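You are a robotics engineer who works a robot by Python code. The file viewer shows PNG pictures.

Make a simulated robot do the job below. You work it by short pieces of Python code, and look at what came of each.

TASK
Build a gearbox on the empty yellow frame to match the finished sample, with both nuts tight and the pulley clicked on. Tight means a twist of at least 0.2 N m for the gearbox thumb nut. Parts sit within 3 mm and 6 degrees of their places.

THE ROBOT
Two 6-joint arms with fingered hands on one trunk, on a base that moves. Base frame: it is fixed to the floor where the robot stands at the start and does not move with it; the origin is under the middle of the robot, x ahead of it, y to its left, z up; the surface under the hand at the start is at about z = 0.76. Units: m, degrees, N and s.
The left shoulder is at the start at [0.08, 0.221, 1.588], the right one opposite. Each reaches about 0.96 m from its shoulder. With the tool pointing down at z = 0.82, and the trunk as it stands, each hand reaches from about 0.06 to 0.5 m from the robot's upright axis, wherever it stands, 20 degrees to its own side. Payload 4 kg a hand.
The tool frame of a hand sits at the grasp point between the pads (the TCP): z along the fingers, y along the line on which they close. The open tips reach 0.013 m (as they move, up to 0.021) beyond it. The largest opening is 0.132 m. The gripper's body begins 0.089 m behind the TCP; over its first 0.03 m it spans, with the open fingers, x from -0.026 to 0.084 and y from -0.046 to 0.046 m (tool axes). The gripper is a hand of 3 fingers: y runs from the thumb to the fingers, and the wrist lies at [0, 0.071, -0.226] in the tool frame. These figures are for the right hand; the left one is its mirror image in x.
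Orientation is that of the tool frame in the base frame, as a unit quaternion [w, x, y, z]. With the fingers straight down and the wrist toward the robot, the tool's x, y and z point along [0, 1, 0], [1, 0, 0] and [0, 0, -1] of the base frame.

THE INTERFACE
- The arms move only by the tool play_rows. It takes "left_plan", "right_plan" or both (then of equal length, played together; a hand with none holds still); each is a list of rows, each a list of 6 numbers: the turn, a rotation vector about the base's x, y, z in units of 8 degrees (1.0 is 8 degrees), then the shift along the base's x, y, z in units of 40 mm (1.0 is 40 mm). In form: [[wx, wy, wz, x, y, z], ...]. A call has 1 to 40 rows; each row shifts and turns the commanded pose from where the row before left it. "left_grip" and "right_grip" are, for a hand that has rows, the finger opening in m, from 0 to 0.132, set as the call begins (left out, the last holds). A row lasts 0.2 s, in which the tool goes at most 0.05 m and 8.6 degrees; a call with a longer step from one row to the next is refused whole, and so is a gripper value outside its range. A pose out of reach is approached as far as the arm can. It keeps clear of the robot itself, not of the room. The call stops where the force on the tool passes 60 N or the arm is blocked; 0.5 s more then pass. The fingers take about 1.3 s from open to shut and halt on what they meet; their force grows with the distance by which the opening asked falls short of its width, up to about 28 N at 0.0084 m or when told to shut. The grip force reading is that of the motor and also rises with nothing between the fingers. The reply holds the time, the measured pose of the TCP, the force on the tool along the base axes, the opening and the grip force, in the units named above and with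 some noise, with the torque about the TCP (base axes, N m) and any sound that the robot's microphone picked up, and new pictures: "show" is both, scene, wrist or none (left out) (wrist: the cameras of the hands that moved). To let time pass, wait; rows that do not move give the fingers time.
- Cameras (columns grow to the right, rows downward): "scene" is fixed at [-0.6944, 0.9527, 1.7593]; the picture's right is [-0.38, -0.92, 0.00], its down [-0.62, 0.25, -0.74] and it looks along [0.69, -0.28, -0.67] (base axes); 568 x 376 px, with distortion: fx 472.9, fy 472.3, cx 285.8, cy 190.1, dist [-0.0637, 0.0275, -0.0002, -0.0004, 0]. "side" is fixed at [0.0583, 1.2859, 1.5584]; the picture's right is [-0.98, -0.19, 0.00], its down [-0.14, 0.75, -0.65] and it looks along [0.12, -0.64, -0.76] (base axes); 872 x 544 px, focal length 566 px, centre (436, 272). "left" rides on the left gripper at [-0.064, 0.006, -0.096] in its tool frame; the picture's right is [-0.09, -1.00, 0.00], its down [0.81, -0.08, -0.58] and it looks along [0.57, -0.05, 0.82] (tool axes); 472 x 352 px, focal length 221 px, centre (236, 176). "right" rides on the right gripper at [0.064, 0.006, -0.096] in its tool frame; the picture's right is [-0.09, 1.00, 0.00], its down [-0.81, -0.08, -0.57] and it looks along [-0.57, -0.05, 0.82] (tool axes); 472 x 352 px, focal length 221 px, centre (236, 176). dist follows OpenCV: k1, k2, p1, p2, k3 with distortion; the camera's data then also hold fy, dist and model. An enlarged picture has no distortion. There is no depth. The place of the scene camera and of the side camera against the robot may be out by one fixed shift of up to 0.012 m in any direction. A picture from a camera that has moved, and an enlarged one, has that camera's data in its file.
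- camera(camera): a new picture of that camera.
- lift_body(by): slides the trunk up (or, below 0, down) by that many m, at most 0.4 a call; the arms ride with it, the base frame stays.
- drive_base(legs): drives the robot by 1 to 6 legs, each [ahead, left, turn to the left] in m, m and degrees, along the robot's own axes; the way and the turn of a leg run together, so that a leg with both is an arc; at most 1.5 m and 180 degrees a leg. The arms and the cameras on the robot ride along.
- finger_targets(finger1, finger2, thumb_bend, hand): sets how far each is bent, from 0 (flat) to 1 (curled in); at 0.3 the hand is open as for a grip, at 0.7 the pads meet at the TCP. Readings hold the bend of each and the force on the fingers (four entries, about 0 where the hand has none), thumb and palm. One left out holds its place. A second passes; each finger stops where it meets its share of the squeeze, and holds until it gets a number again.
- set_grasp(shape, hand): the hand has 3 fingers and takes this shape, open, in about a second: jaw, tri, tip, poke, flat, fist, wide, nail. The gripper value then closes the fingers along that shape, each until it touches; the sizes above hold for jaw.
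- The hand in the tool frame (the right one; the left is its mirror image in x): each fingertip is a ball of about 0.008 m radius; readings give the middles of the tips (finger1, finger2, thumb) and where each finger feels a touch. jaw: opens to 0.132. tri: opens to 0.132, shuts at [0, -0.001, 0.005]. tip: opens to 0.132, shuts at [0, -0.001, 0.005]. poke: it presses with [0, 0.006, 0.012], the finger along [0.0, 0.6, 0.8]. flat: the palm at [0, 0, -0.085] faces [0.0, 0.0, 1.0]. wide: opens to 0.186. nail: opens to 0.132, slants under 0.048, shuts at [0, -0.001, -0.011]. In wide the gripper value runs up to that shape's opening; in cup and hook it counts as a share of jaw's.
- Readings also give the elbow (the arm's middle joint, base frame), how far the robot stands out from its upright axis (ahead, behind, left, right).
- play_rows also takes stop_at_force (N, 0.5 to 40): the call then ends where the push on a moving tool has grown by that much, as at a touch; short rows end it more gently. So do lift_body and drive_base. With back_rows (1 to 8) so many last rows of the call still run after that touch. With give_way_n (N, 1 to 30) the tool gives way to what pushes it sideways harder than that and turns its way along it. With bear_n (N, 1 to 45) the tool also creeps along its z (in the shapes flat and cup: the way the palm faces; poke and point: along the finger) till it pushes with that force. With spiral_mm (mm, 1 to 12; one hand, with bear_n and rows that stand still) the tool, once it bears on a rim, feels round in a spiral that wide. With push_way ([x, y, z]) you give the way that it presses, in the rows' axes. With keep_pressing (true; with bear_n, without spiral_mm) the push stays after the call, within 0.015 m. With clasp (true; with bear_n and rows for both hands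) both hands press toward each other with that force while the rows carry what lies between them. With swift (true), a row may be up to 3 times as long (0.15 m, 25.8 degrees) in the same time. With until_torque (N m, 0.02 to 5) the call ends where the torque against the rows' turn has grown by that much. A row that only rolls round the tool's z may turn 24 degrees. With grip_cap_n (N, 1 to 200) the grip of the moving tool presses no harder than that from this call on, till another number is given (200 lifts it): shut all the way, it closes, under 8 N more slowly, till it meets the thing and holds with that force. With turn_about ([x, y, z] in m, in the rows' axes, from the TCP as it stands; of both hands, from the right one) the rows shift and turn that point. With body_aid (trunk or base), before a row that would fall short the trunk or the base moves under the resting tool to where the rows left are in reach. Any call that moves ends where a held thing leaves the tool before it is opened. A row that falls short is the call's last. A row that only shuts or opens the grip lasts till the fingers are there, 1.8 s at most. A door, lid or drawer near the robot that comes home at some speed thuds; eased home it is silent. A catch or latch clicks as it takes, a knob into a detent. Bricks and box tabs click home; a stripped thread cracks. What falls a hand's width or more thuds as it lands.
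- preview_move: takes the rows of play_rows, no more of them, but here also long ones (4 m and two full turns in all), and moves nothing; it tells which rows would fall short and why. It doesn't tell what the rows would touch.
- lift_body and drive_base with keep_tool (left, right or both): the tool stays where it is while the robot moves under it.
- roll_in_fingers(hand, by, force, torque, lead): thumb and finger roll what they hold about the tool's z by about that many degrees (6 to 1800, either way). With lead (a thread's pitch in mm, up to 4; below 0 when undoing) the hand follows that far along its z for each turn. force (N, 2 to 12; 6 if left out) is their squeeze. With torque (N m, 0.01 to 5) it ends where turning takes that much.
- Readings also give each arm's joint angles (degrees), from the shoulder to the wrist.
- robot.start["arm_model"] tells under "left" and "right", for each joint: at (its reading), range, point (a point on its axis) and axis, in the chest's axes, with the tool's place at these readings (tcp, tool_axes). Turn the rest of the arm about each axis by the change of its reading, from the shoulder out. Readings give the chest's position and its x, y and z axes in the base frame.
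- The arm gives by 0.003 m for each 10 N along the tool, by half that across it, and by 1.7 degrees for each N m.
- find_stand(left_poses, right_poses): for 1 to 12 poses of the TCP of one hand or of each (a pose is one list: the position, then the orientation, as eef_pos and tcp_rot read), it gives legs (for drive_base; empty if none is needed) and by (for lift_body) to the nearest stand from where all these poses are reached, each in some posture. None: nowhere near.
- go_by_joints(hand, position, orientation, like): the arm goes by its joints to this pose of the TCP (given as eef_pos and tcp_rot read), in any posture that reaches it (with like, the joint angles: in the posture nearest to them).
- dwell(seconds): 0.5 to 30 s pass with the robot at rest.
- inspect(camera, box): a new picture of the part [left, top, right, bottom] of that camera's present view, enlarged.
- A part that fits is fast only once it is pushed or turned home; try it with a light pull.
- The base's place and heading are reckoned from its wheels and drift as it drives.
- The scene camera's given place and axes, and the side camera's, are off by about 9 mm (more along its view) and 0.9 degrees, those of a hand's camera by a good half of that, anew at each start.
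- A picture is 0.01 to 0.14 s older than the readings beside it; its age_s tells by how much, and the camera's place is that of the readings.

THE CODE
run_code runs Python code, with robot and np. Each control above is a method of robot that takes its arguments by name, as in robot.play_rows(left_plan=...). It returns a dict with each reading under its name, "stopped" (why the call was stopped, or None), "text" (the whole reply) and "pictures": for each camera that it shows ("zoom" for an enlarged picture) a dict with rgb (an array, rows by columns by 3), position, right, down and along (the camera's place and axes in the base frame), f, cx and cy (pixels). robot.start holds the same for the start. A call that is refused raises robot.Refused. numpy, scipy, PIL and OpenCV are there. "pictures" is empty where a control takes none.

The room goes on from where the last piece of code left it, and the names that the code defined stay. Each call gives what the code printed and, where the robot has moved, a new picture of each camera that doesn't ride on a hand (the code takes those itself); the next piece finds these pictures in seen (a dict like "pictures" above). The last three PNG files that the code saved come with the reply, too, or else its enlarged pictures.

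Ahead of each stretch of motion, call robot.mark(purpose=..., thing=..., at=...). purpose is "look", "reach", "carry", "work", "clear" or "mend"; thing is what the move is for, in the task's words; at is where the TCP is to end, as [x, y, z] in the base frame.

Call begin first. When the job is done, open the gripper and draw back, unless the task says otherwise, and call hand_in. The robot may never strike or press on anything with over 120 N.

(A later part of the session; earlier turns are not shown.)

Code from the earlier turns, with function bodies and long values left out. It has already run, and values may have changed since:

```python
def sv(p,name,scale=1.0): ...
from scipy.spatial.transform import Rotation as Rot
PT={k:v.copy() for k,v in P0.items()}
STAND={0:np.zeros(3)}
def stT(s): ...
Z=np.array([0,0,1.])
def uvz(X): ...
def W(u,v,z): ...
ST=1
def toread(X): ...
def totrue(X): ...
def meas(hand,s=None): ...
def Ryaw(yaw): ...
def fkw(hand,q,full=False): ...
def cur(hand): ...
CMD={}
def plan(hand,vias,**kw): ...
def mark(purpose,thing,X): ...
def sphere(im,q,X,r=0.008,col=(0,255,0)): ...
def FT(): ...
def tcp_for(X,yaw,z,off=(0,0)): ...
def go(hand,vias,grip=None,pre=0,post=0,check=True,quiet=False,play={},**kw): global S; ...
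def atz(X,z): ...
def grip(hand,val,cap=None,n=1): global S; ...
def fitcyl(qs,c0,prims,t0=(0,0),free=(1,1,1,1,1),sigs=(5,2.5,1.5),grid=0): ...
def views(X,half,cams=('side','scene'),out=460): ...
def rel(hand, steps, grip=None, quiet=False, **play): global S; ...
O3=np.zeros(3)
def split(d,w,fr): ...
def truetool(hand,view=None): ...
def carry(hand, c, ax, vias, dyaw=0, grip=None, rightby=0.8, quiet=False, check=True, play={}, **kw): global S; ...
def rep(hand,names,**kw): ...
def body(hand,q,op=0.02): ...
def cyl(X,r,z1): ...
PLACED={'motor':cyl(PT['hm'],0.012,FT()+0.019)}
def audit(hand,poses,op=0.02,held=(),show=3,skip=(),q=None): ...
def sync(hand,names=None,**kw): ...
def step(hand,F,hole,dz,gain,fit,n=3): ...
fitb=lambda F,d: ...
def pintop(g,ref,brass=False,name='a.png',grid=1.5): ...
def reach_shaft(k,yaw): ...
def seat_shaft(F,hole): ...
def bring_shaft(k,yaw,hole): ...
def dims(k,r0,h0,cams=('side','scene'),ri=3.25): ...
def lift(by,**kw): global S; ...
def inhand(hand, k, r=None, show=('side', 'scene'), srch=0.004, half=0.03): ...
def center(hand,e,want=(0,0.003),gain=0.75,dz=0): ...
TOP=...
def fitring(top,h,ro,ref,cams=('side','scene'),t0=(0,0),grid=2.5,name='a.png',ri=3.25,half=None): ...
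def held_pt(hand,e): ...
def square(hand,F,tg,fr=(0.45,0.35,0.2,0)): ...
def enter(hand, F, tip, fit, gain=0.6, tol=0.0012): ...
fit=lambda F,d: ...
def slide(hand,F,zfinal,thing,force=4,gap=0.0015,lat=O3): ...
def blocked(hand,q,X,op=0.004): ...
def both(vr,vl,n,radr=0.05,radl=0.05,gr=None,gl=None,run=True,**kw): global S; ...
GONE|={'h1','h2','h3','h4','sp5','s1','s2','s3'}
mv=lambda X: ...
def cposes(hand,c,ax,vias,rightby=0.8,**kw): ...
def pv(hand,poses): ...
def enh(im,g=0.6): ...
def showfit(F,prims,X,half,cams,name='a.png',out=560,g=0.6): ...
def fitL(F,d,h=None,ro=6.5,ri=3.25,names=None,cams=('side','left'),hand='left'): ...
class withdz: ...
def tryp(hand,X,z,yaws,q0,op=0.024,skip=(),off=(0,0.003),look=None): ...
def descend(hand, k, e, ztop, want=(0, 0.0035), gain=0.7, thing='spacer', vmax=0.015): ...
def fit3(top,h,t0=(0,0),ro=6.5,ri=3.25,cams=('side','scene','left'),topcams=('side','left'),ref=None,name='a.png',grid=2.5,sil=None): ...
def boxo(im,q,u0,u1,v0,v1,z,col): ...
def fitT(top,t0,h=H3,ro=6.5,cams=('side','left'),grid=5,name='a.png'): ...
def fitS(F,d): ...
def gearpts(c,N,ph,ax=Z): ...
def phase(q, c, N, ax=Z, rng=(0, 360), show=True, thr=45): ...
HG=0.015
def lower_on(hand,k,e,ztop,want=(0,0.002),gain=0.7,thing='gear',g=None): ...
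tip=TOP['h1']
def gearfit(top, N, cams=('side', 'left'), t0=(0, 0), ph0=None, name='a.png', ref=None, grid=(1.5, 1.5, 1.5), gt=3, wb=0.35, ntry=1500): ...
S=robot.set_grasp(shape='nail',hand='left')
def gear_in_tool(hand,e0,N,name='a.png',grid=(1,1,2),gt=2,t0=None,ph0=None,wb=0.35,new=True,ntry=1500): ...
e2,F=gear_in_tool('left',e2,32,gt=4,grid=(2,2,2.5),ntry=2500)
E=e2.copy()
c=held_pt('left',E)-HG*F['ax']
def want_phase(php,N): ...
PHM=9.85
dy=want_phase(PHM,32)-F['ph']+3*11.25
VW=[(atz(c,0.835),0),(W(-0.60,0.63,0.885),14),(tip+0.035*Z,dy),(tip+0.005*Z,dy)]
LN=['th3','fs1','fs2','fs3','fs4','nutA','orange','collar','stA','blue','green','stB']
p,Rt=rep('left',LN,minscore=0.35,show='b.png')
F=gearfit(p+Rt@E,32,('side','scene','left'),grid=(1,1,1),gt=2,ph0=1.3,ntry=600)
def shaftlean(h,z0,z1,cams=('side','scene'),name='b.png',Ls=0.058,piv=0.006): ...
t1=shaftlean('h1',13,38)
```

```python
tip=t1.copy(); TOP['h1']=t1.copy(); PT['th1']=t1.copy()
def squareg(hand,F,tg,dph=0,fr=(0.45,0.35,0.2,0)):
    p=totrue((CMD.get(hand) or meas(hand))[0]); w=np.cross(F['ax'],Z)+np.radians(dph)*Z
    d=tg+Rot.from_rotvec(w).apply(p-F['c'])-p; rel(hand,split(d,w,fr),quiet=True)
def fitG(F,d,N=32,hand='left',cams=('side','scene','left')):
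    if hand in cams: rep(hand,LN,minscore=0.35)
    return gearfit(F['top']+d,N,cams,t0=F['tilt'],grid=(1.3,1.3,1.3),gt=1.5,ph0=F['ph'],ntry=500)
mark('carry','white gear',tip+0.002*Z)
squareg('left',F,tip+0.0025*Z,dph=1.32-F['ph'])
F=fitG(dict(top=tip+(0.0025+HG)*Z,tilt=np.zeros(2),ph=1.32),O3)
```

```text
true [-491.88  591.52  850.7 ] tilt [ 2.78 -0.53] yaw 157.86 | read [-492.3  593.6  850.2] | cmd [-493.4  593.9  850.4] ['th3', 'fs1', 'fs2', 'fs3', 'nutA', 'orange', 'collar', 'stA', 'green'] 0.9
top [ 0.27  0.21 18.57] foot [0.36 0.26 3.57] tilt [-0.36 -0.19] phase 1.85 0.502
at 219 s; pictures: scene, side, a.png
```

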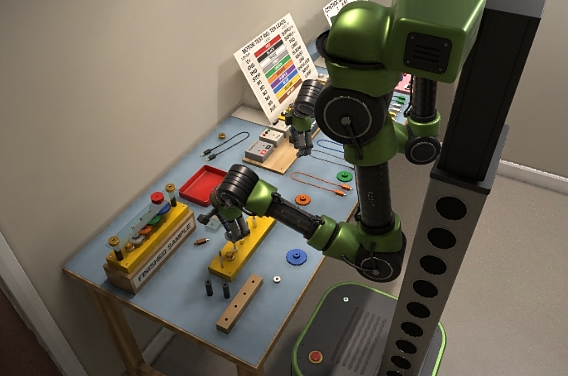

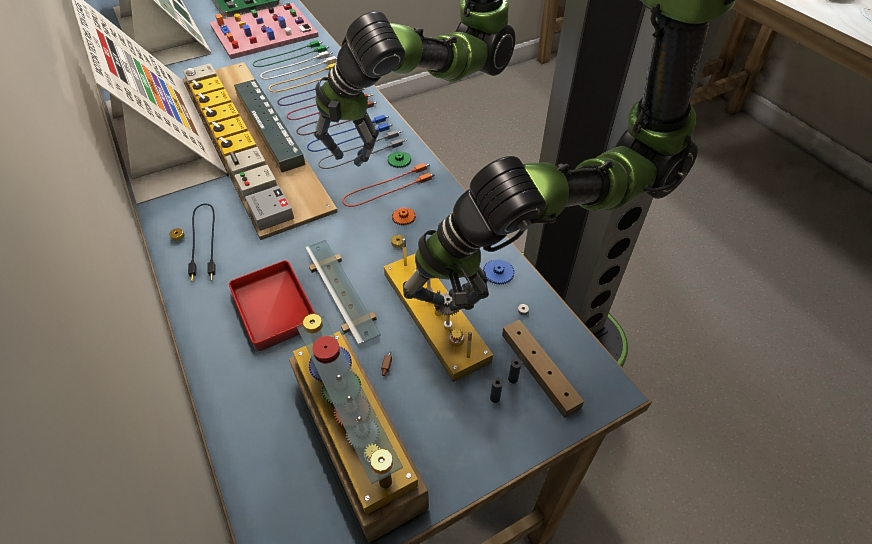

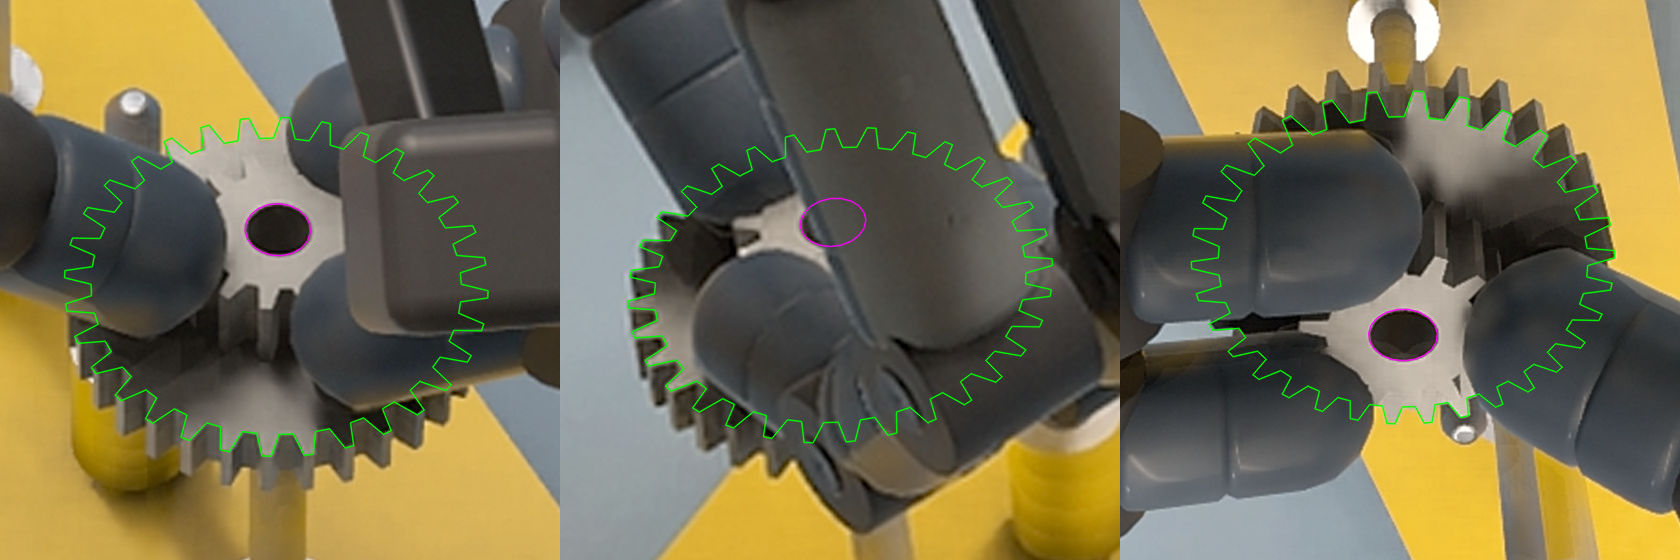

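```python
F=step('left',F,tip,(F['c']-tip)[2]+0.004,0.5,fitG,n=3)
if (F['c']-tip)[2]<-0.0025 and S['left_force'][2]<1.8:
    lat=(PT['h1']-F['c'])*[1,1,0]*0.9; dz=F['c'][2]-(FT()+0.0187+0.002); n=7
    mark('carry','white gear',cur('left')[:3]-dz*Z)
    p=cur('left')[:3]; w=np.radians(1.32-F['ph'])*Z
    rel('left',[((lat/2)*(i<2)-dz/n*Z,w*(i==2)) for i in range(n)],stop_at_force=4)
    tip=PT['h1']; F=fitG(F,lat-dz*Z)
```

```text
true [-492.31  591.71  842.85] tilt [ 2.84 -0.61] yaw 157.38 | read [-494.3  592.7  842.6] | cmd [-493.6  593.7  842.9] ['th3', 'fs1', 'fs2', 'fs3', 'collar', 'stA'] 0.8
top [-0.17  0.47 10.8 ] foot [-0.05  0.46 -4.2 ] tilt [-0.45  0.03] phase 1.28 0.506
   commanded [-0.18 -0.13 -7.57] error [-0.25  0.39 -0.2 ] F [-0.2, 0.0, 0.0] ff [2.6, 4.6, 0.0, 0.0, 4.8, 0.1] None
t=222.2 stop=None uvz=[-0.4914  0.5908  0.8107] yaw=157.5 tilt=[ 2.75 -0.62] F=[-1.1  0.5 -0.7] T=[0.04, 0.02, 0.01] open=0.0068 gf=6.3 ff=[2.8, 4.4, 0.0, 0.0, 4.9, 0.0] tips=[[-12.3, 9.6, -10.8], [11.8, 13.5, -10.6], [0.5, -11.9, -11.4]] q=[9.0, -21.8, 0.0, 127.9, 23.1, -72.5, 148.9] trunk=[-0.591, 0.249]
   extra {'left_touch': [[-0.0071, 0.0055, -0.0079], [0.0067, 0.0081, -0.0062], [0.0006, -0.005, -0.011]], "left joints allow a turn about the tool's z of": [70.0, -10.0]}
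true [-490.52  589.61  810.23] tilt [ 2.79 -0.57] yaw 157.36 | read [-491.4  590.8  810.7] | cmd [-491.9  591.9  809.8] ['th3', 'fs2', 'fs3', 'orange', 'collar', 'stA'] 1.0
top [-0.1  -0.04 35.9 ] foot [-0.05  0.05 20.9 ] tilt [-0.17 -0.37] phase 1.37 0.349
at 222 s; pictures: scene, side, a.png
```

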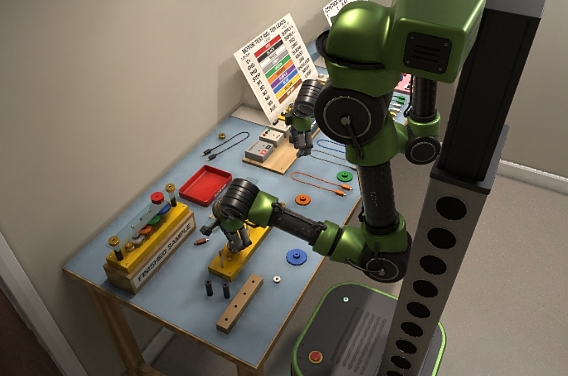

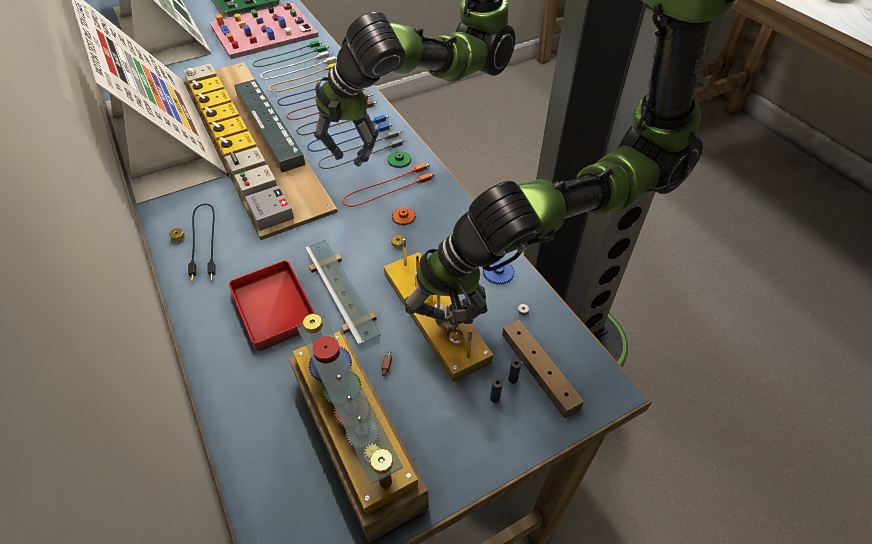

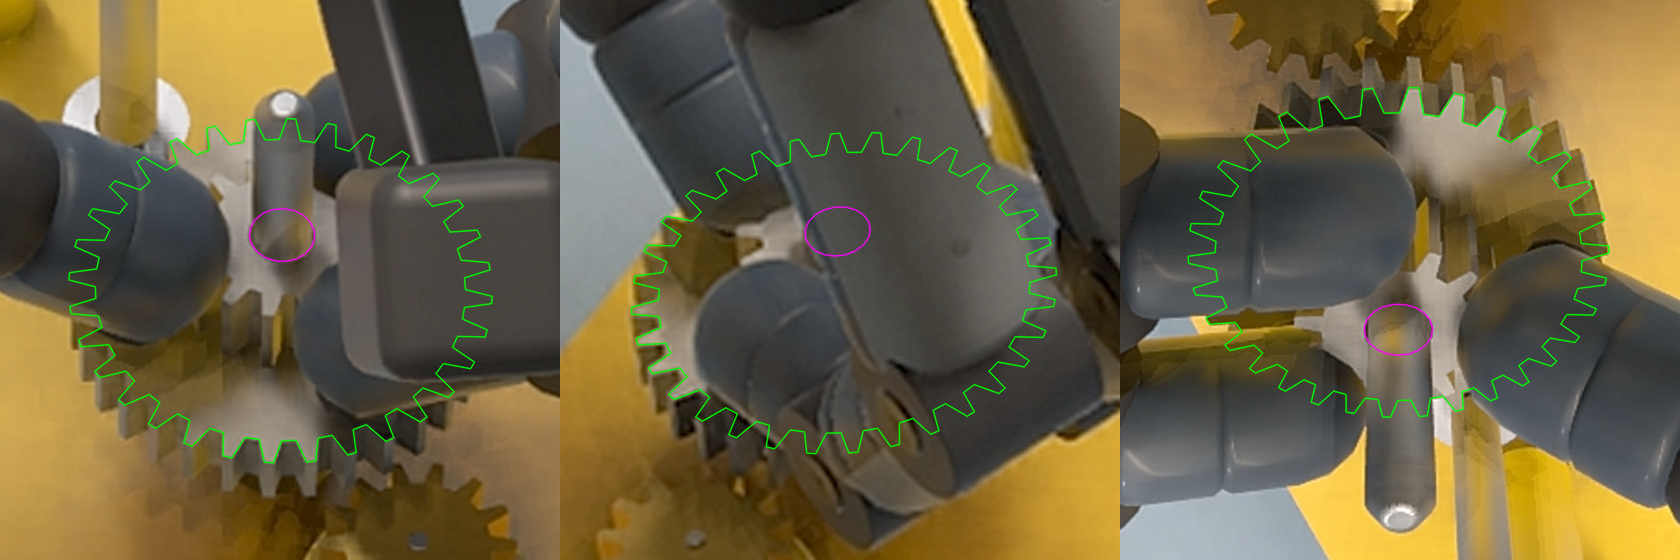

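```python
dz=F['c'][2]-(FT()+0.0105+0.0012)
rel('left',[(-dz/4*Z,O3)]*4,stop_at_force=3)
F=fitG(F,-dz*Z)
```

```text
t=223.5 stop=None uvz=[-0.4926  0.5916  0.8007] yaw=157.5 tilt=[ 2.75 -0.62] F=[-0.3 -0.  -1. ] T=[-0.01, -0.02, 0.0] open=0.0068 gf=5.7 ff=[2.9, 4.5, 0.1, 0.0, 4.9, 0.1] tips=[[-12.3, 9.6, -10.8], [11.8, 13.5, -10.6], [0.5, -11.9, -11.4]] q=[9.1, -21.9, 0.0, 126.4, 23.4, -71.0, 148.1] trunk=[-0.591, 0.249]
   extra {'left_touch': [[-0.0076, 0.0063, -0.0087], [0.0073, 0.008, -0.0062], [0.0002, -0.0049, -0.0097]], "left joints allow a turn about the tool's z of": [70.0, -10.0]}
true [-491.06  590.44  800.95] tilt [ 2.8  -0.59] yaw 157.39 | read [-492.6  591.6  800.7] | cmd [-491.9  591.9  800.6] ['fs2', 'fs3', 'orange', 'collar', 'stA'] 1.0
top [-0.65  0.77 26.72] foot [-0.47  0.74 11.73] tilt [-0.7   0.12] phase 1.44 0.319
at 224 s; pictures: scene, side, a.png
```

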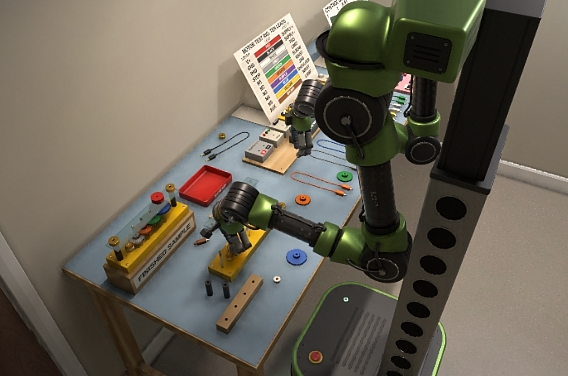

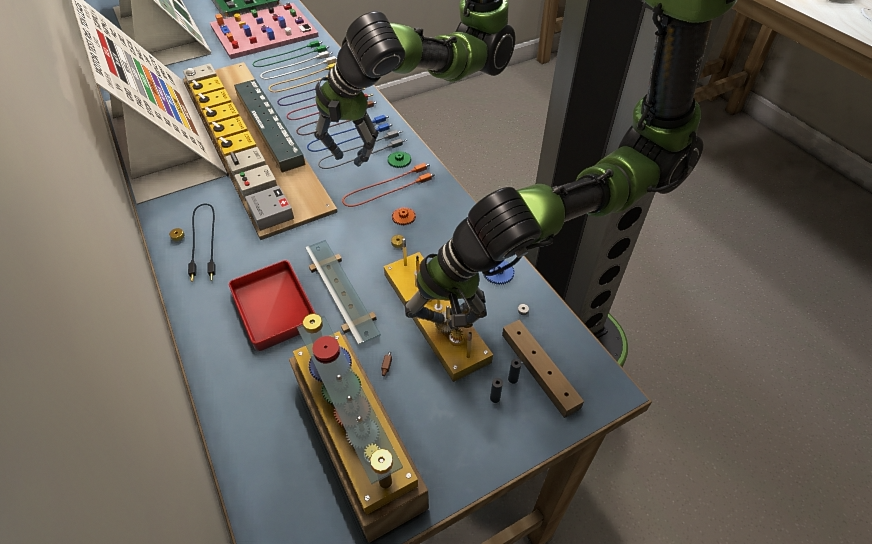

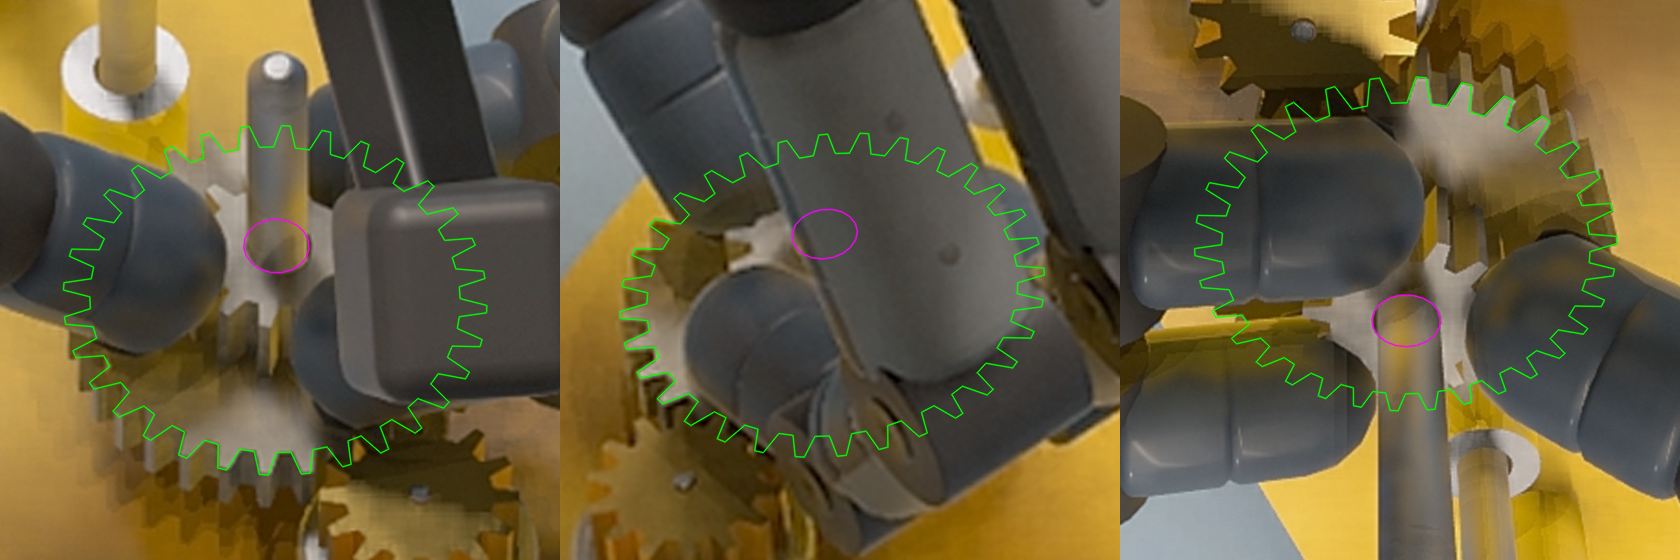

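```python
lat=(PT['h1']-0.5*(F['c']+F['top']))*[1,1,0]*0.8
rel('left',[(lat-0.0006*Z,O3),(O3,O3)],quiet=True)
F=fitG(F,lat-0.0006*Z)
```

```text
true [-490.24  589.3   800.05] tilt [ 2.83 -0.66] yaw 157.4 | read [-491.8  590.7  800. ] | cmd [-491.5  591.3  800. ] ['fs3', 'orange', 'collar', 'stA'] 0.9
top [ 0.08 -0.26 25.99] foot [ 0.08 -0.12 10.99] tilt [ 0.02 -0.56] phase 1.45 0.345
at 224 s; pictures: scene, side, a.png
```

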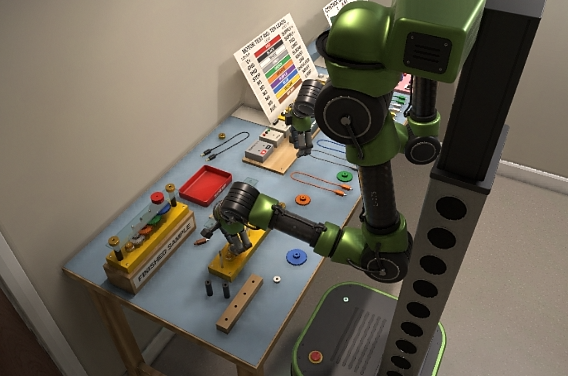

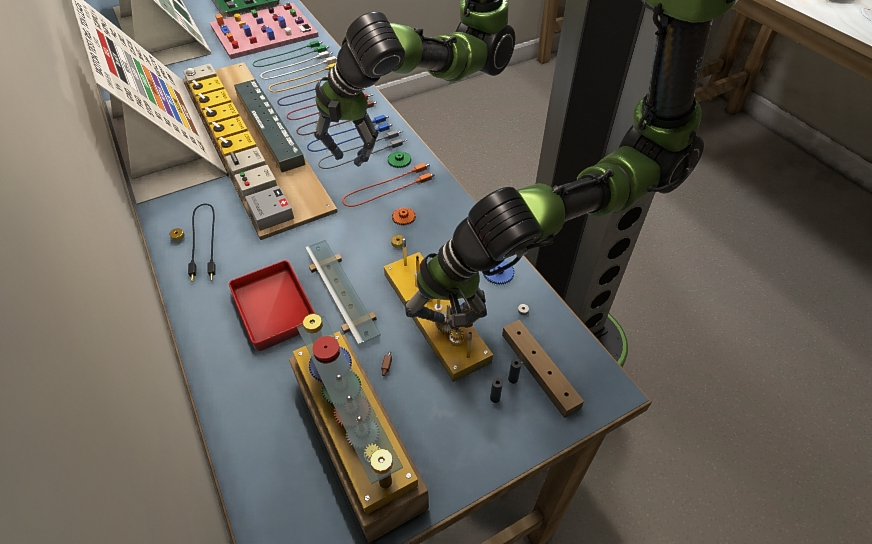

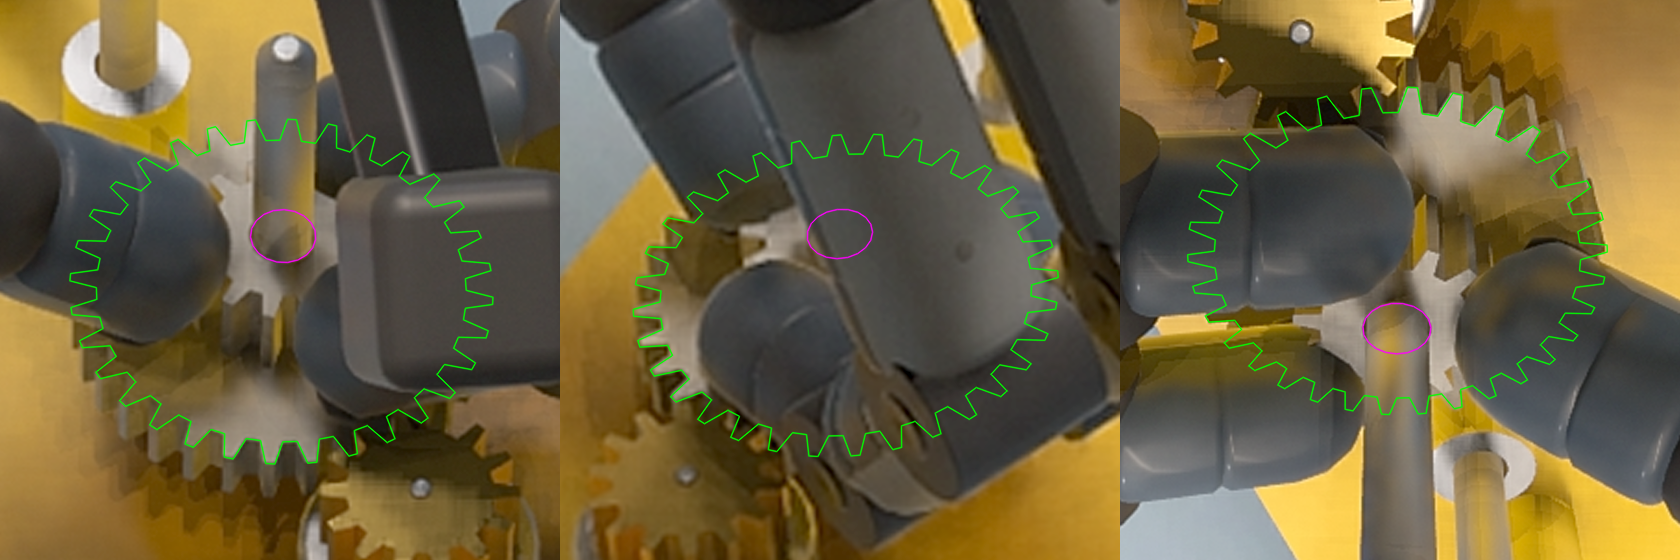

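```python
p,Rt=truetool('left')
def nailpts(op):
    y=op/2+0.008; L_=[]
    for x in(0.012,-0.012): L_+=[((x,y,-0.011),0.009),((x,y+0.016,-0.017),0.010),((x,y+0.036,-0.024),0.013),((x,y*0.6+0.037,-0.05),0.013),((x,y*0.3+0.037,-0.075),0.014)]
    L_+=[((0,-y,-0.011),0.009),((0,-y-0.016,-0.019),0.010),((0,-y-0.04,-0.031),0.013),((0,-y*0.6-0.04,-0.055),0.013),((0,-y*0.3-0.038,-0.078),0.014)]
    return L_
qs=views(p+Rt@np.array([0,0,-0.04]),0.085,('side','scene'),out=800); ims=[]
for q in qs:
    im=enh(q['rgb'],.55)
    for a,r in nailpts(0.007): sphere(im,q,p+Rt@np.array(a),r)
    ims.append(im)
sv(np.hstack(ims),'a.png')
```

```text
at 224 s; pictures: a.png
```

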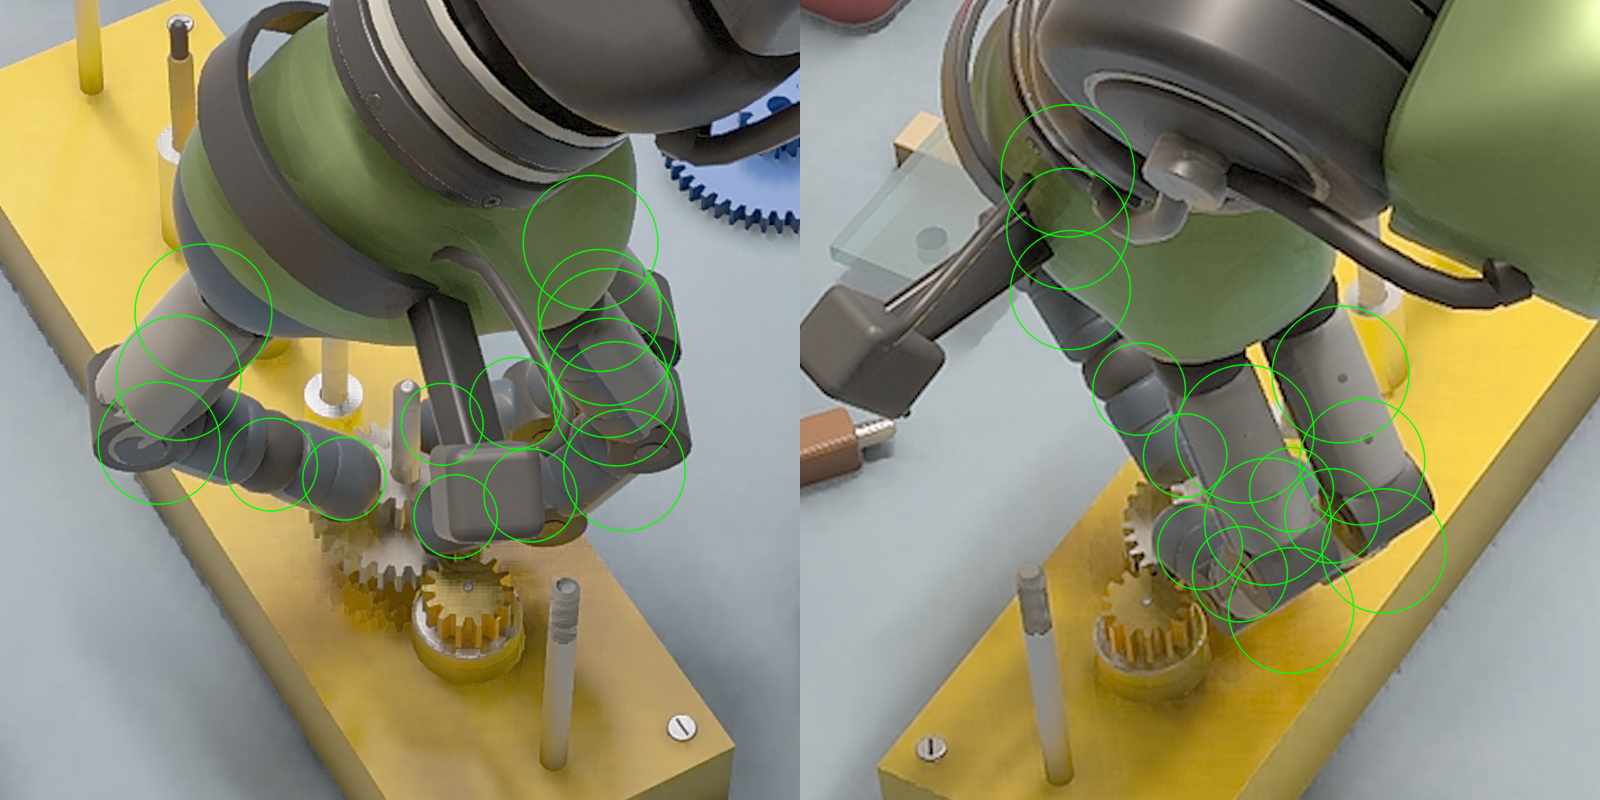

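```python
def nailpts(op):
    y=op/2+0.008; L_=[]
    for x in(0.012,-0.012): L_+=[((x,y,-0.011),0.009),((x,y+0.016,-0.019),0.010),((x,y+0.033,-0.031),0.013),((x,y*0.6+0.034,-0.053),0.013),((x,y*0.3+0.035,-0.075),0.014)]
    L_+=[((0,-y,-0.011),0.009),((0,-y-0.018,-0.02),0.010),((0,-y-0.044,-0.035),0.013),((0,-y*0.6-0.042,-0.058),0.013),((0,-y*0.3-0.038,-0.078),0.014)]
    return L_
_body0=body if '_body0' not in globals() else _body0
SHAPE=dict(left='nail',right='tip')
def body(hand,q,op=0.02):
    B=_body0(hand,q,op)
    if SHAPE[hand]=='nail' and op<0.05:
        p,Rm=fkw(hand,q); B=[(totrue(p+Rm@np.array(a)),r) for a,r in nailpts(op)]+B[12:]
    return B
PLACED['gw']=cyl(PT['h1'],0.0215,FT()+0.0165); PLACED['gwp']=cyl(PT['h1'],0.01,FT()+0.0255)
q0=np.array(S['left_joint angles'])
print('pil1'); tryp('left',PT['pil1'],PT['pil1'][2]-0.02,(90,100,110,120,130,140,150,170,190,200),[35,-20,0,120,35,-80,110],op=0.026,skip=('pil1',),look=PT['pil1'])
print('pil2'); tryp('left',PT['pil2'],PT['pil2'][2]-0.02,(90,100,110,120,130,140,150,170,190,200),[35,-20,0,120,35,-80,110],op=0.026,skip=('pil2',),look=PT['pil2'])
print('stB'); tryp('left',PT['stB'],FT()+0.03,(100,110,120,125,130,135,140),[-20,-15,0,125,15,-80,150],op=0.018,skip=('stB','frame'),look=PT['stB'])
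print('stA'); tryp('left',PT['stA'],FT()+0.03,(120,140,150,160,170,180),[20,-15,0,125,15,-80,150],op=0.018,skip=('stA','frame','pil1','pil2'),look=PT['stA'])
```

```text
pil1
    110 [  40  -13    0  118   41 -114   84] (9, 'rack', 0) [(5, 19), (-10, 4)]
    120 [  41  -15    0  119   42 -108   91] (-1, 'stA', 12) [(-5, 19), (-7, 4)]
    130 [  41  -17    0  121   41 -101   98] (-10, 'stA', 12) [(-12, 19), (-2, 23)]
    140 [ 41 -19   0 122  40 -95 106] (-4, 'stA', 12) [(-11, 19), (-7, 9)]
    150 [ 40 -21   0 124  37 -88 114] (7, 'rack', 0) [(-2, 19), (-10, 9)]
    170 [ 37 -24   0 126  29 -75 132] (4, 'pil2', 11) [(10, 16), (0, 9)]
    190 [ 32 -26   0 127  16 -64 156] (-10, 'pil2', 11) [(3, 16), (8, 5)]
    200 [ 29 -27   0 128   7 -62 170] (-10, 'pil2', 11) [(1, 16), (-2, 19)]
pil2
    110 [  37   -7    0  112   42 -113   87] (1, 'stA', 12) [(8, 20), (-9, 4)]
    120 [  38   -9    0  114   42 -107   94] (13, 'stA', 12) [(0, 19), (-8, 4)]
    130 [  38  -10    0  115   41 -100  101] (13, 'pil1', 0) [(-7, 19), (-3, 4)]
    140 [ 37 -12   0 117  39 -94 109] (10, 'pil1', 0) [(-8, 19), (-5, 9)]
    150 [ 37 -14   0 118  36 -87 117] (4, 'pil1', 1) [(-3, 19), (-9, 9)]
    170 [ 34 -17   0 121  28 -75 136] (-7, 'pil1', 1) [(8, 16), (-1, 9)]
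    190 [ 30 -19   0 122  14 -66 159] (-6, 'pil1', 1) [(1, 16), (7, 5)]
stB
    100 [-17 -12   0 121  35 -89 122] (-11, 'sh4', 7) [(-4, 9), (-10, 4)]
    110 [-18 -13   0 122  31 -83 131] (-10, 'sh4', 7) [(2, 9), (-8, 4)]
    120 [-19 -15   0 123  26 -78 141] (-2, 'sh4', 7) [(8, 9), (-2, 4)]
    125 [-20 -15   0 124  22 -75 146] (2, 'sh4', 7) [(11, 19), (-3, 9)]
    130 [-22 -16   0 124  19 -73 152] (6, 'sh4', 7) [(5, 19), (-6, 9)]
    135 [-23 -16   0 125  15 -72 157] (10, 'sh4', 7) [(-1, 19), (-9, 9)]
    140 [-24 -16   0 125  11 -70 163] (14, 'sh4', 8) [(-6, 19), (-11, 9)]
stA
    120 [  26  -13    0  122   41 -102  106] (15, 'motor', 10) [(5, 20), (-8, 4)]
    140 [ 24 -16   0 125  36 -89 121] (18, 'motor', 10) [(-8, 19), (-8, 9)]
    150 [ 23 -18   0 126  31 -83 130] (20, 'motor', 10) [(-6, 19), (-12, 9)]
    160 [ 21 -19   0 127  26 -77 140] (22, 'motor', 0) [(1, 19), (-7, 9)]
    170 [ 19 -20   0 128  19 -72 151] (20, 'motor', 0) [(7, 16), (-1, 9)]
    180 [ 16 -21   0 128  11 -69 163] (18, 'motor', 0) [(4, 16), (5, 9)]
at 224 s; pictures: none, as the robot has not moved
```

```python
c0=cur('left'); YP=127; HPIL=50.0
gp=tcp_for(PT['pil2'],YP,PT['pil2'][2]+0.012,(0,0.003))
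VP=[(atz(c0[:3],0.875),c0[3]),(W(-0.60,0.60,0.885),YP+6),(atz(gp,0.85),YP),(gp,YP)]
P=plan('left',VP,rad=[0.02,0.03,0.02],vmax=0.035); print(len(P),pv('left',P)); q=audit('left',P,0.026,show=1,skip=('sh1','spc1','gw','gwp'))
P2=P+[(toread(atz(gp,PT['pil2'][2]-0.021)),Ryaw(YP))]; print(pv('left',P2))
```

```text
9 every row is in reach
0 [-0.491  0.591  0.817] [  9 -21   0 128  23 -74 149] dq 3 0.0 (13, 'motor', 5)  other arm 237
1 [-0.491  0.591  0.85 ] [  9 -20   0 133  22 -79 152] dq 5 0.0 (24, 'sh2', 10)  other arm 234
2 [-0.507  0.593  0.876] [ 13 -17   0 136  26 -87 147] dq 7 0.0 (35, 'stA', 5)  other arm 250
3 [-0.538  0.595  0.879] [ 21 -14   0 134  33 -94 136] dq 11 0.0 (28, 'stA', 5)  other arm 282
4 [-0.57   0.598  0.882] [  27  -10    0  131   38 -101  127] dq 9 0.0 (36, 'stA', 0)  other arm 301
5 [-0.601  0.596  0.877] [  33   -7    0  127   42 -107  118] dq 9 0.0 (40, 'stA', 10)  other arm 298
6 [-0.621  0.586  0.853] [  37   -7    0  123   43 -109  108] dq 9 0.0 (32, 'stA', 11)  other arm 297
7 [-0.625  0.583  0.833] [  38   -8    0  120   43 -108  104] dq 4 0.0 (24, 'stA', 12)  other arm 297
8 [-0.626  0.583  0.822] [  38   -9    0  119   42 -106  103] dq 1 0.0 (18, 'pil2', 5)  other arm 297
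every row is in reach
at 224 s; pictures: scene, side
```

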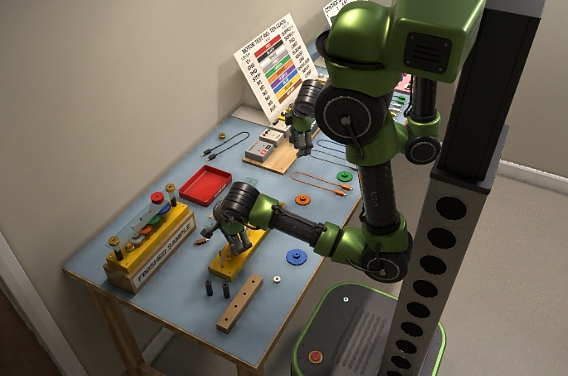

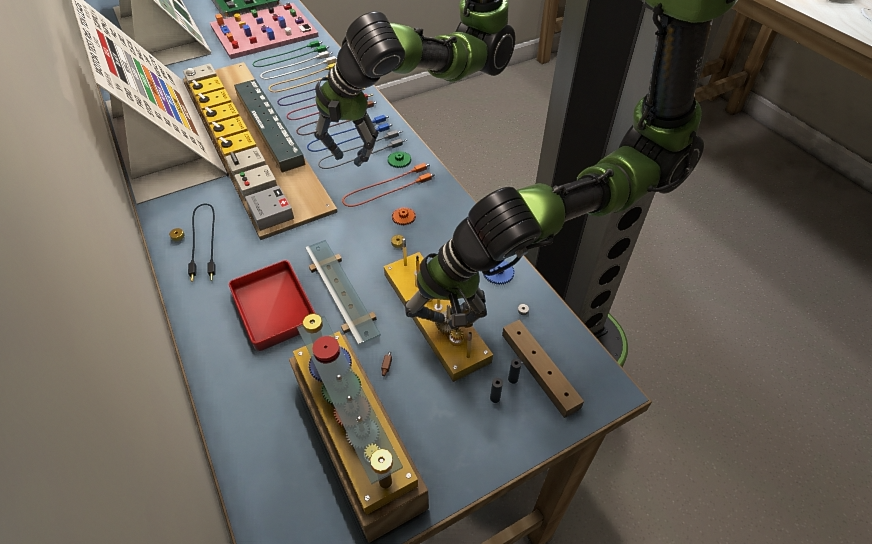

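```python
mark('clear','white gear',atz(c0[:3],0.875))
grip('left',0.022)
gp=tcp_for(PT['pil2'],YP,PT['pil2'][2]+0.006,(0,0.003))
VP=[(atz(c0[:3],0.875),c0[3]),(W(-0.60,0.60,0.885),YP+6),(atz(gp,0.85),YP),(gp,YP)]
mark('reach','pillar',gp)
go('left',VP,rad=[0.02,0.03,0.02],vmax=0.035,post=1)
tip=PT['h1']
Fw=gearfit(PT['h1']+0.0255*Z,32,('side',),grid=(0.2,0.2,1),gt=1,ph0=1.4,ntry=300,wb=0)
e=inhand('left','pil2',half=0.035)
```

```text
t=225.2 stop=None uvz=[-0.4918  0.5907  0.8001] yaw=157.5 tilt=[ 2.75 -0.62] F=[0.3 0.1 0.1] T=[0.01, -0.01, -0.03] open=0.0219 gf=0.0 ff=[0.0, 0.1, 0.0, 0.0, 0.0, 0.1] tips=[[-12.6, 18.2, -12.3], [11.6, 19.6, -11.5], [-0.6, -19.7, -12.2]] q=[8.9, -22.1, 0.0, 126.5, 23.3, -70.8, 148.2] trunk=[-0.591, 0.249]
   extra {'left_mean force': [0.27, 0.02, 0.17], 'right_mean force': [0.0, 0.07, 0.12], "left joints allow a turn about the tool's z of": [70.0, -10.0]}
10 rows; off target mm [ 0.6 -0.6 -1. ]
t=227.5 stop=None uvz=[-0.6249  0.5823  0.8155] yaw=127.3 tilt=[-0.11  0.  ] F=[-0.4  0.3 -0.3] T=[-0.01, 0.03, 0.02] open=0.0221 gf=0.1 ff=[0.0, 0.1, 0.0, 0.0, 0.1, 0.0] tips=[[-12.6, 18.2, -12.3], [11.6, 19.6, -11.5], [-0.6, -19.7, -12.2]] q=[37.7, -9.9, 0.0, 119.4, 41.8, -105.1, 102.0] trunk=[-0.591, 0.249]
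   extra {"left joints allow a turn about the tool's z of": [10.0, -70.0]}
top [ 0.06 -0.36 25.64] foot [ 0.04 -0.31 10.64] tilt [ 0.06 -0.16] phase -1.13 0.668
pil2 in tool [-1.31  1.42  5.77] score 0.71 off [1.57 0.94]
at 228 s; pictures: scene, side, a.png, b.png
```

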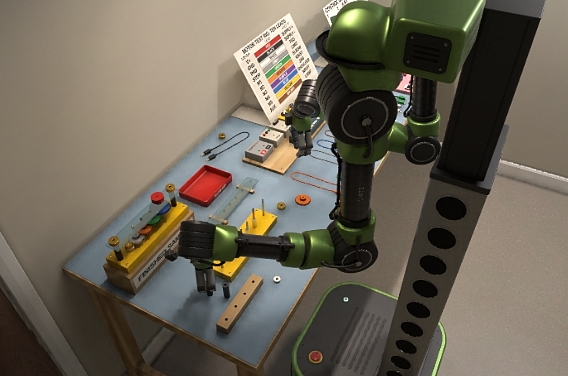

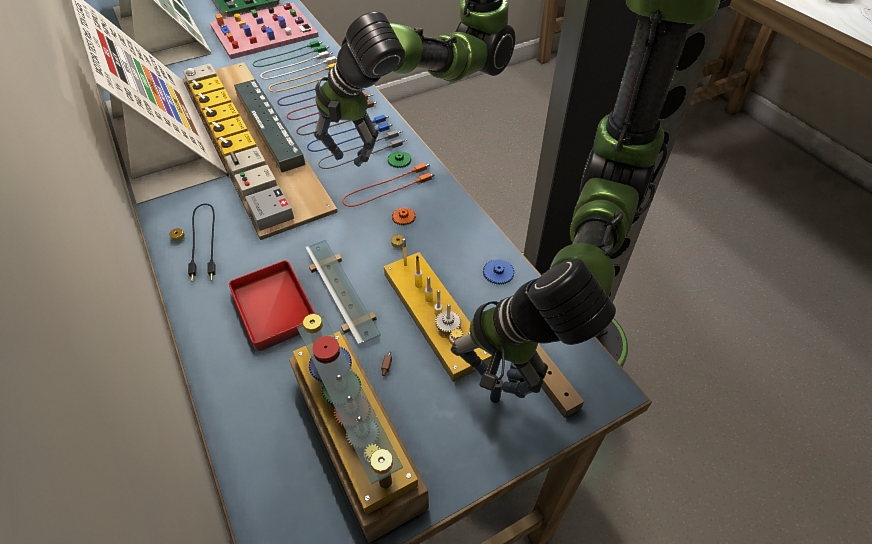

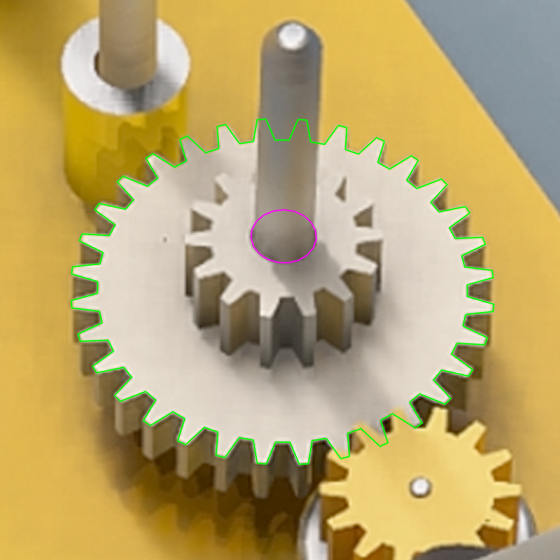

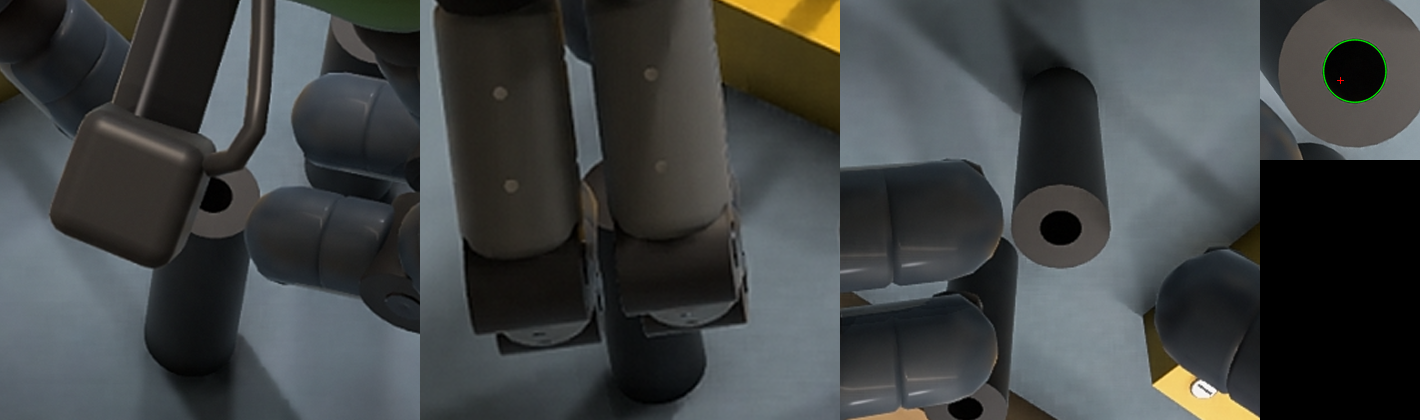

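```python
def lower_on(hand,k,e,ztop,want=(0,0.002),gain=0.7,thing='gear',g=None,look=True):
    Rt=stT(STAND[ST])[0]@CMD[hand][1]; d=Rt@np.array([e[0]-want[0],e[1]-want[1],0])*gain; d[2]=-(e[2]-ztop)
    mark('reach',thing,cur(hand)[:3]+d)
    rel(hand,[(d*[0.7,0.7,0.3],O3),(d*[0.3,0.3,0.4],O3),(d*[0,0,0.3],O3),(O3,O3)],grip=g,quiet=not look)
    if look: return inhand(hand,k,half=0.03)
e=lower_on('left','pil2',e,-0.023,want=(0,0.0025),thing='pillar')
if abs(e[0])<0.0013 and abs(e[1]-0.0025)<0.002:
    grip('left',0.0,cap=7); e=inhand('left','pil2',half=0.035)
```

```text
t=228.6 stop=None uvz=[-0.6254  0.584   0.7882] yaw=127.3 tilt=[-0.11  0.  ] F=[ 0.6  0.9 -0.3] T=[-0.01, 0.0, -0.01] open=0.0221 gf=0.1 ff=[0.1, 0.0, 0.0, 0.0, 0.0, 0.0] tips=[[-12.6, 18.2, -12.3], [11.6, 19.6, -11.5], [-0.6, -19.7, -12.2]] q=[37.4, -10.6, 0.0, 115.4, 41.0, -101.3, 99.1] trunk=[-0.591, 0.249]
   extra {"left joints allow a turn about the tool's z of": [20.0, -70.0]}
pil2 in tool [ -0.92   3.09 -21.98] score 0.75 off [2.23 0.49]
t=229.7 stop=None uvz=[-0.6254  0.5839  0.7882] yaw=127.3 tilt=[-0.11  0.12] F=[-0.8 -0.8 -0.2] T=[0.01, 0.01, 0.01] open=0.0058 gf=5.2 ff=[1.9, 2.7, 0.0, 0.0, 4.2, 0.1] tips=[[-12.6, 10.7, -10.6], [11.8, 11.6, -10.1], [0.4, -12.2, -11.0]] q=[37.4, -10.7, 0.0, 115.5, 41.0, -101.3, 99.1] trunk=[-0.591, 0.249]
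   extra {'left_mean force': [0.0, -0.02, 0.26], 'left_touch': [[-0.0074, 0.0056, -0.0092], [0.0069, 0.0055, -0.0086], [-0.0014, -0.0047, -0.0114]], 'right_mean force': [0.02, 0.3, -0.04], "left joints allow a turn about the tool's z of": [20.0, -70.0]}
pil2 in tool [ -0.83   2.49 -22.01] score 0.68 off [2.89 0.68]
at 230 s; pictures: scene, side, b.png
```

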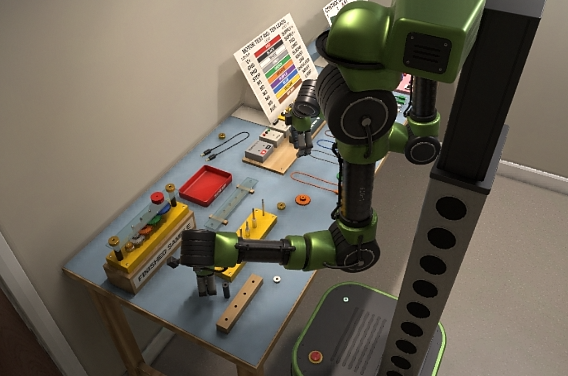

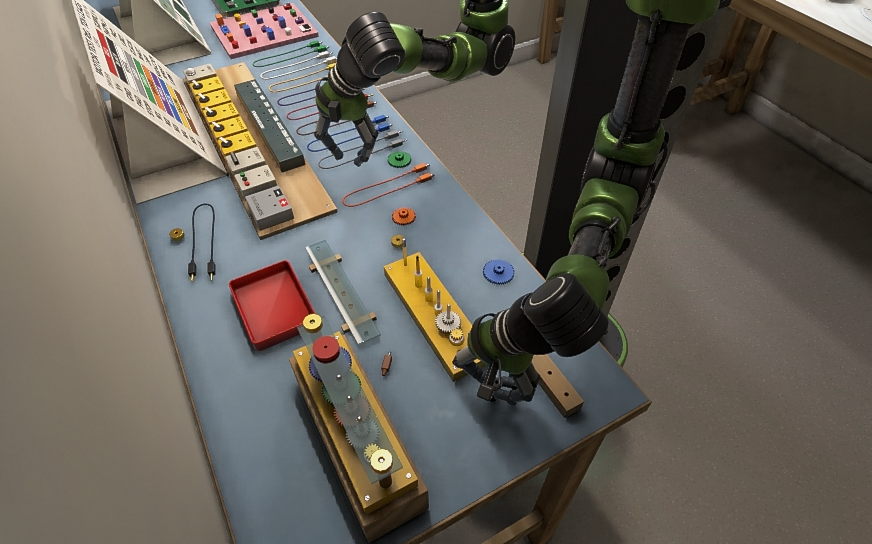

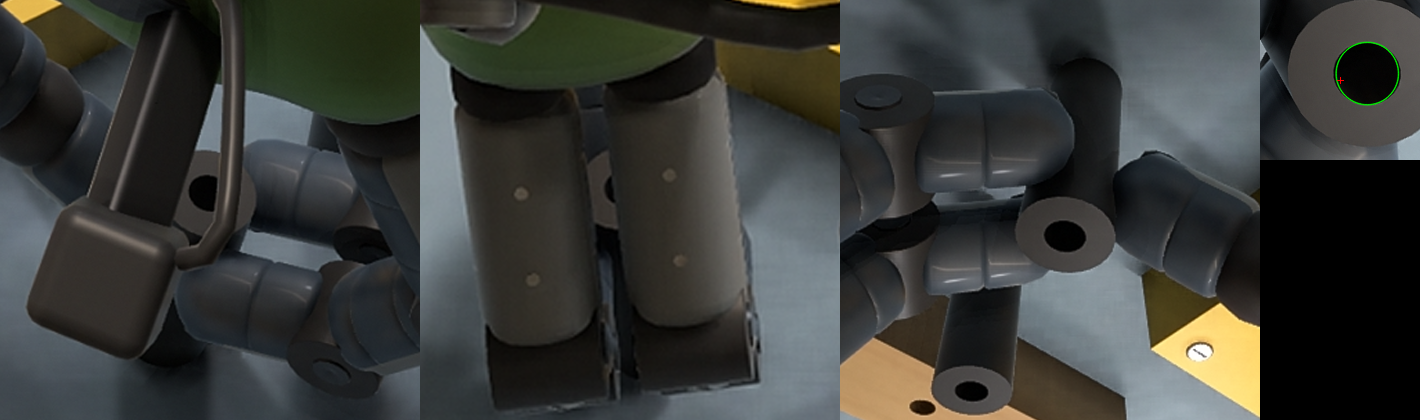

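```python
E=e.copy(); GONE.add('pil2'); tip=PT['stA'].copy()
c=held_pt('left',[E[0],E[1],E[2]+0.0495])
VP=[(atz(c,0.878),6),(tip+0.022*Z,43),(tip+0.007*Z,43)]
P=cposes('left',c,Z,VP,rad=[0.04,0.015],vmax=0.03); print(len(P),pv('left',P)); q=audit('left',P,0.006,held=[((0,0.003,0.02),0.009)],show=2)
mark('carry','pillar',tip+0.034*Z)
carry('left',c,Z,VP,rad=[0.04,0.015],vmax=0.03)
LN=['th3','th4','fs1','fs2','fs3','fs4','nutA','orange','collar','blue','green','stB','pil1']
p,Rt=rep('left',LN,minscore=0.35,show='b.png')
F=fit3(p+Rt@E,49.5,ro=8,ri=3.3,topcams=('side','left'))
```

```text
10 every row is in reach
0 [-0.625  0.584  0.802] [  37  -10    0  116   41 -103  101] dq 2 0.0 (15, 'pil1', 0) (11, 'table', 0) other arm 297
2 [-0.626  0.584  0.861] [  37   -7    0  125   43 -109  111] dq 5 0.0 (44, 'stA', 11) (40, 'pil1', 0) other arm 297
4 [-0.608  0.586  0.901] [  34   -8    0  133   39 -106  126] dq 8 0.0 (63, 'stA', 10) (48, 'stA', 0) other arm 298
6 [-0.58   0.588  0.903] [ 27 -12   0 137  30 -96 141] dq 8 0.0 (55, 'stA', 10) (28, 'stA', 0) other arm 299
8 [-0.557  0.59   0.896] [ 19 -16   0 138  19 -87 155] dq 6 0.0 (46, 'stA', 10) (14, 'stA', 0) other arm 278
9 [-0.556  0.59   0.887] [ 19 -17   0 138  18 -85 155] dq 2 0.0 (37, 'stA', 10) (5, 'stA', 0) other arm 275
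10 rows; off target mm [-0.9 -0.6 -0.3]
t=232.2 stop=None uvz=[-0.5566  0.5897  0.8867] yaw=170.1 tilt=[-0.32 -0.12] F=[-0.1  0.2  0. ] T=[-0.02, -0.02, 0.02] open=0.0058 gf=5.3 ff=[2.6, 3.2, 0.1, 0.0, 4.2, 0.0] tips=[[-12.6, 10.7, -10.6], [11.8, 11.6, -10.1], [0.4, -12.2, -11.0]] q=[17.9, -17.5, 0.0, 138.4, 17.4, -84.8, 155.8] trunk=[-0.591, 0.249]
   extra {'left_touch': [[-0.0067, 0.0057, -0.0078], [0.0075, 0.006, -0.0081], [0.0002, -0.005, -0.0108]], "left joints allow a turn about the tool's z of": [50.0, -10.0]}
true [-553.74  588.38  887.06] tilt [-0.34 -0.18] yaw 170.01 | read [-556.6  589.7  886.7] | cmd [-555.7  590.3  887. ] ['th3', 'fs1', 'fs2', 'fs3', 'fs4', 'nutA', 'orange', 'collar', 'pil1'] 0.6
top [ 0.97 -2.1  57.76] foot [1.49 2.86 8.52] tilt [-0.61 -5.75] 0.57
at 232 s; pictures: scene, side, b.png, a.png
```

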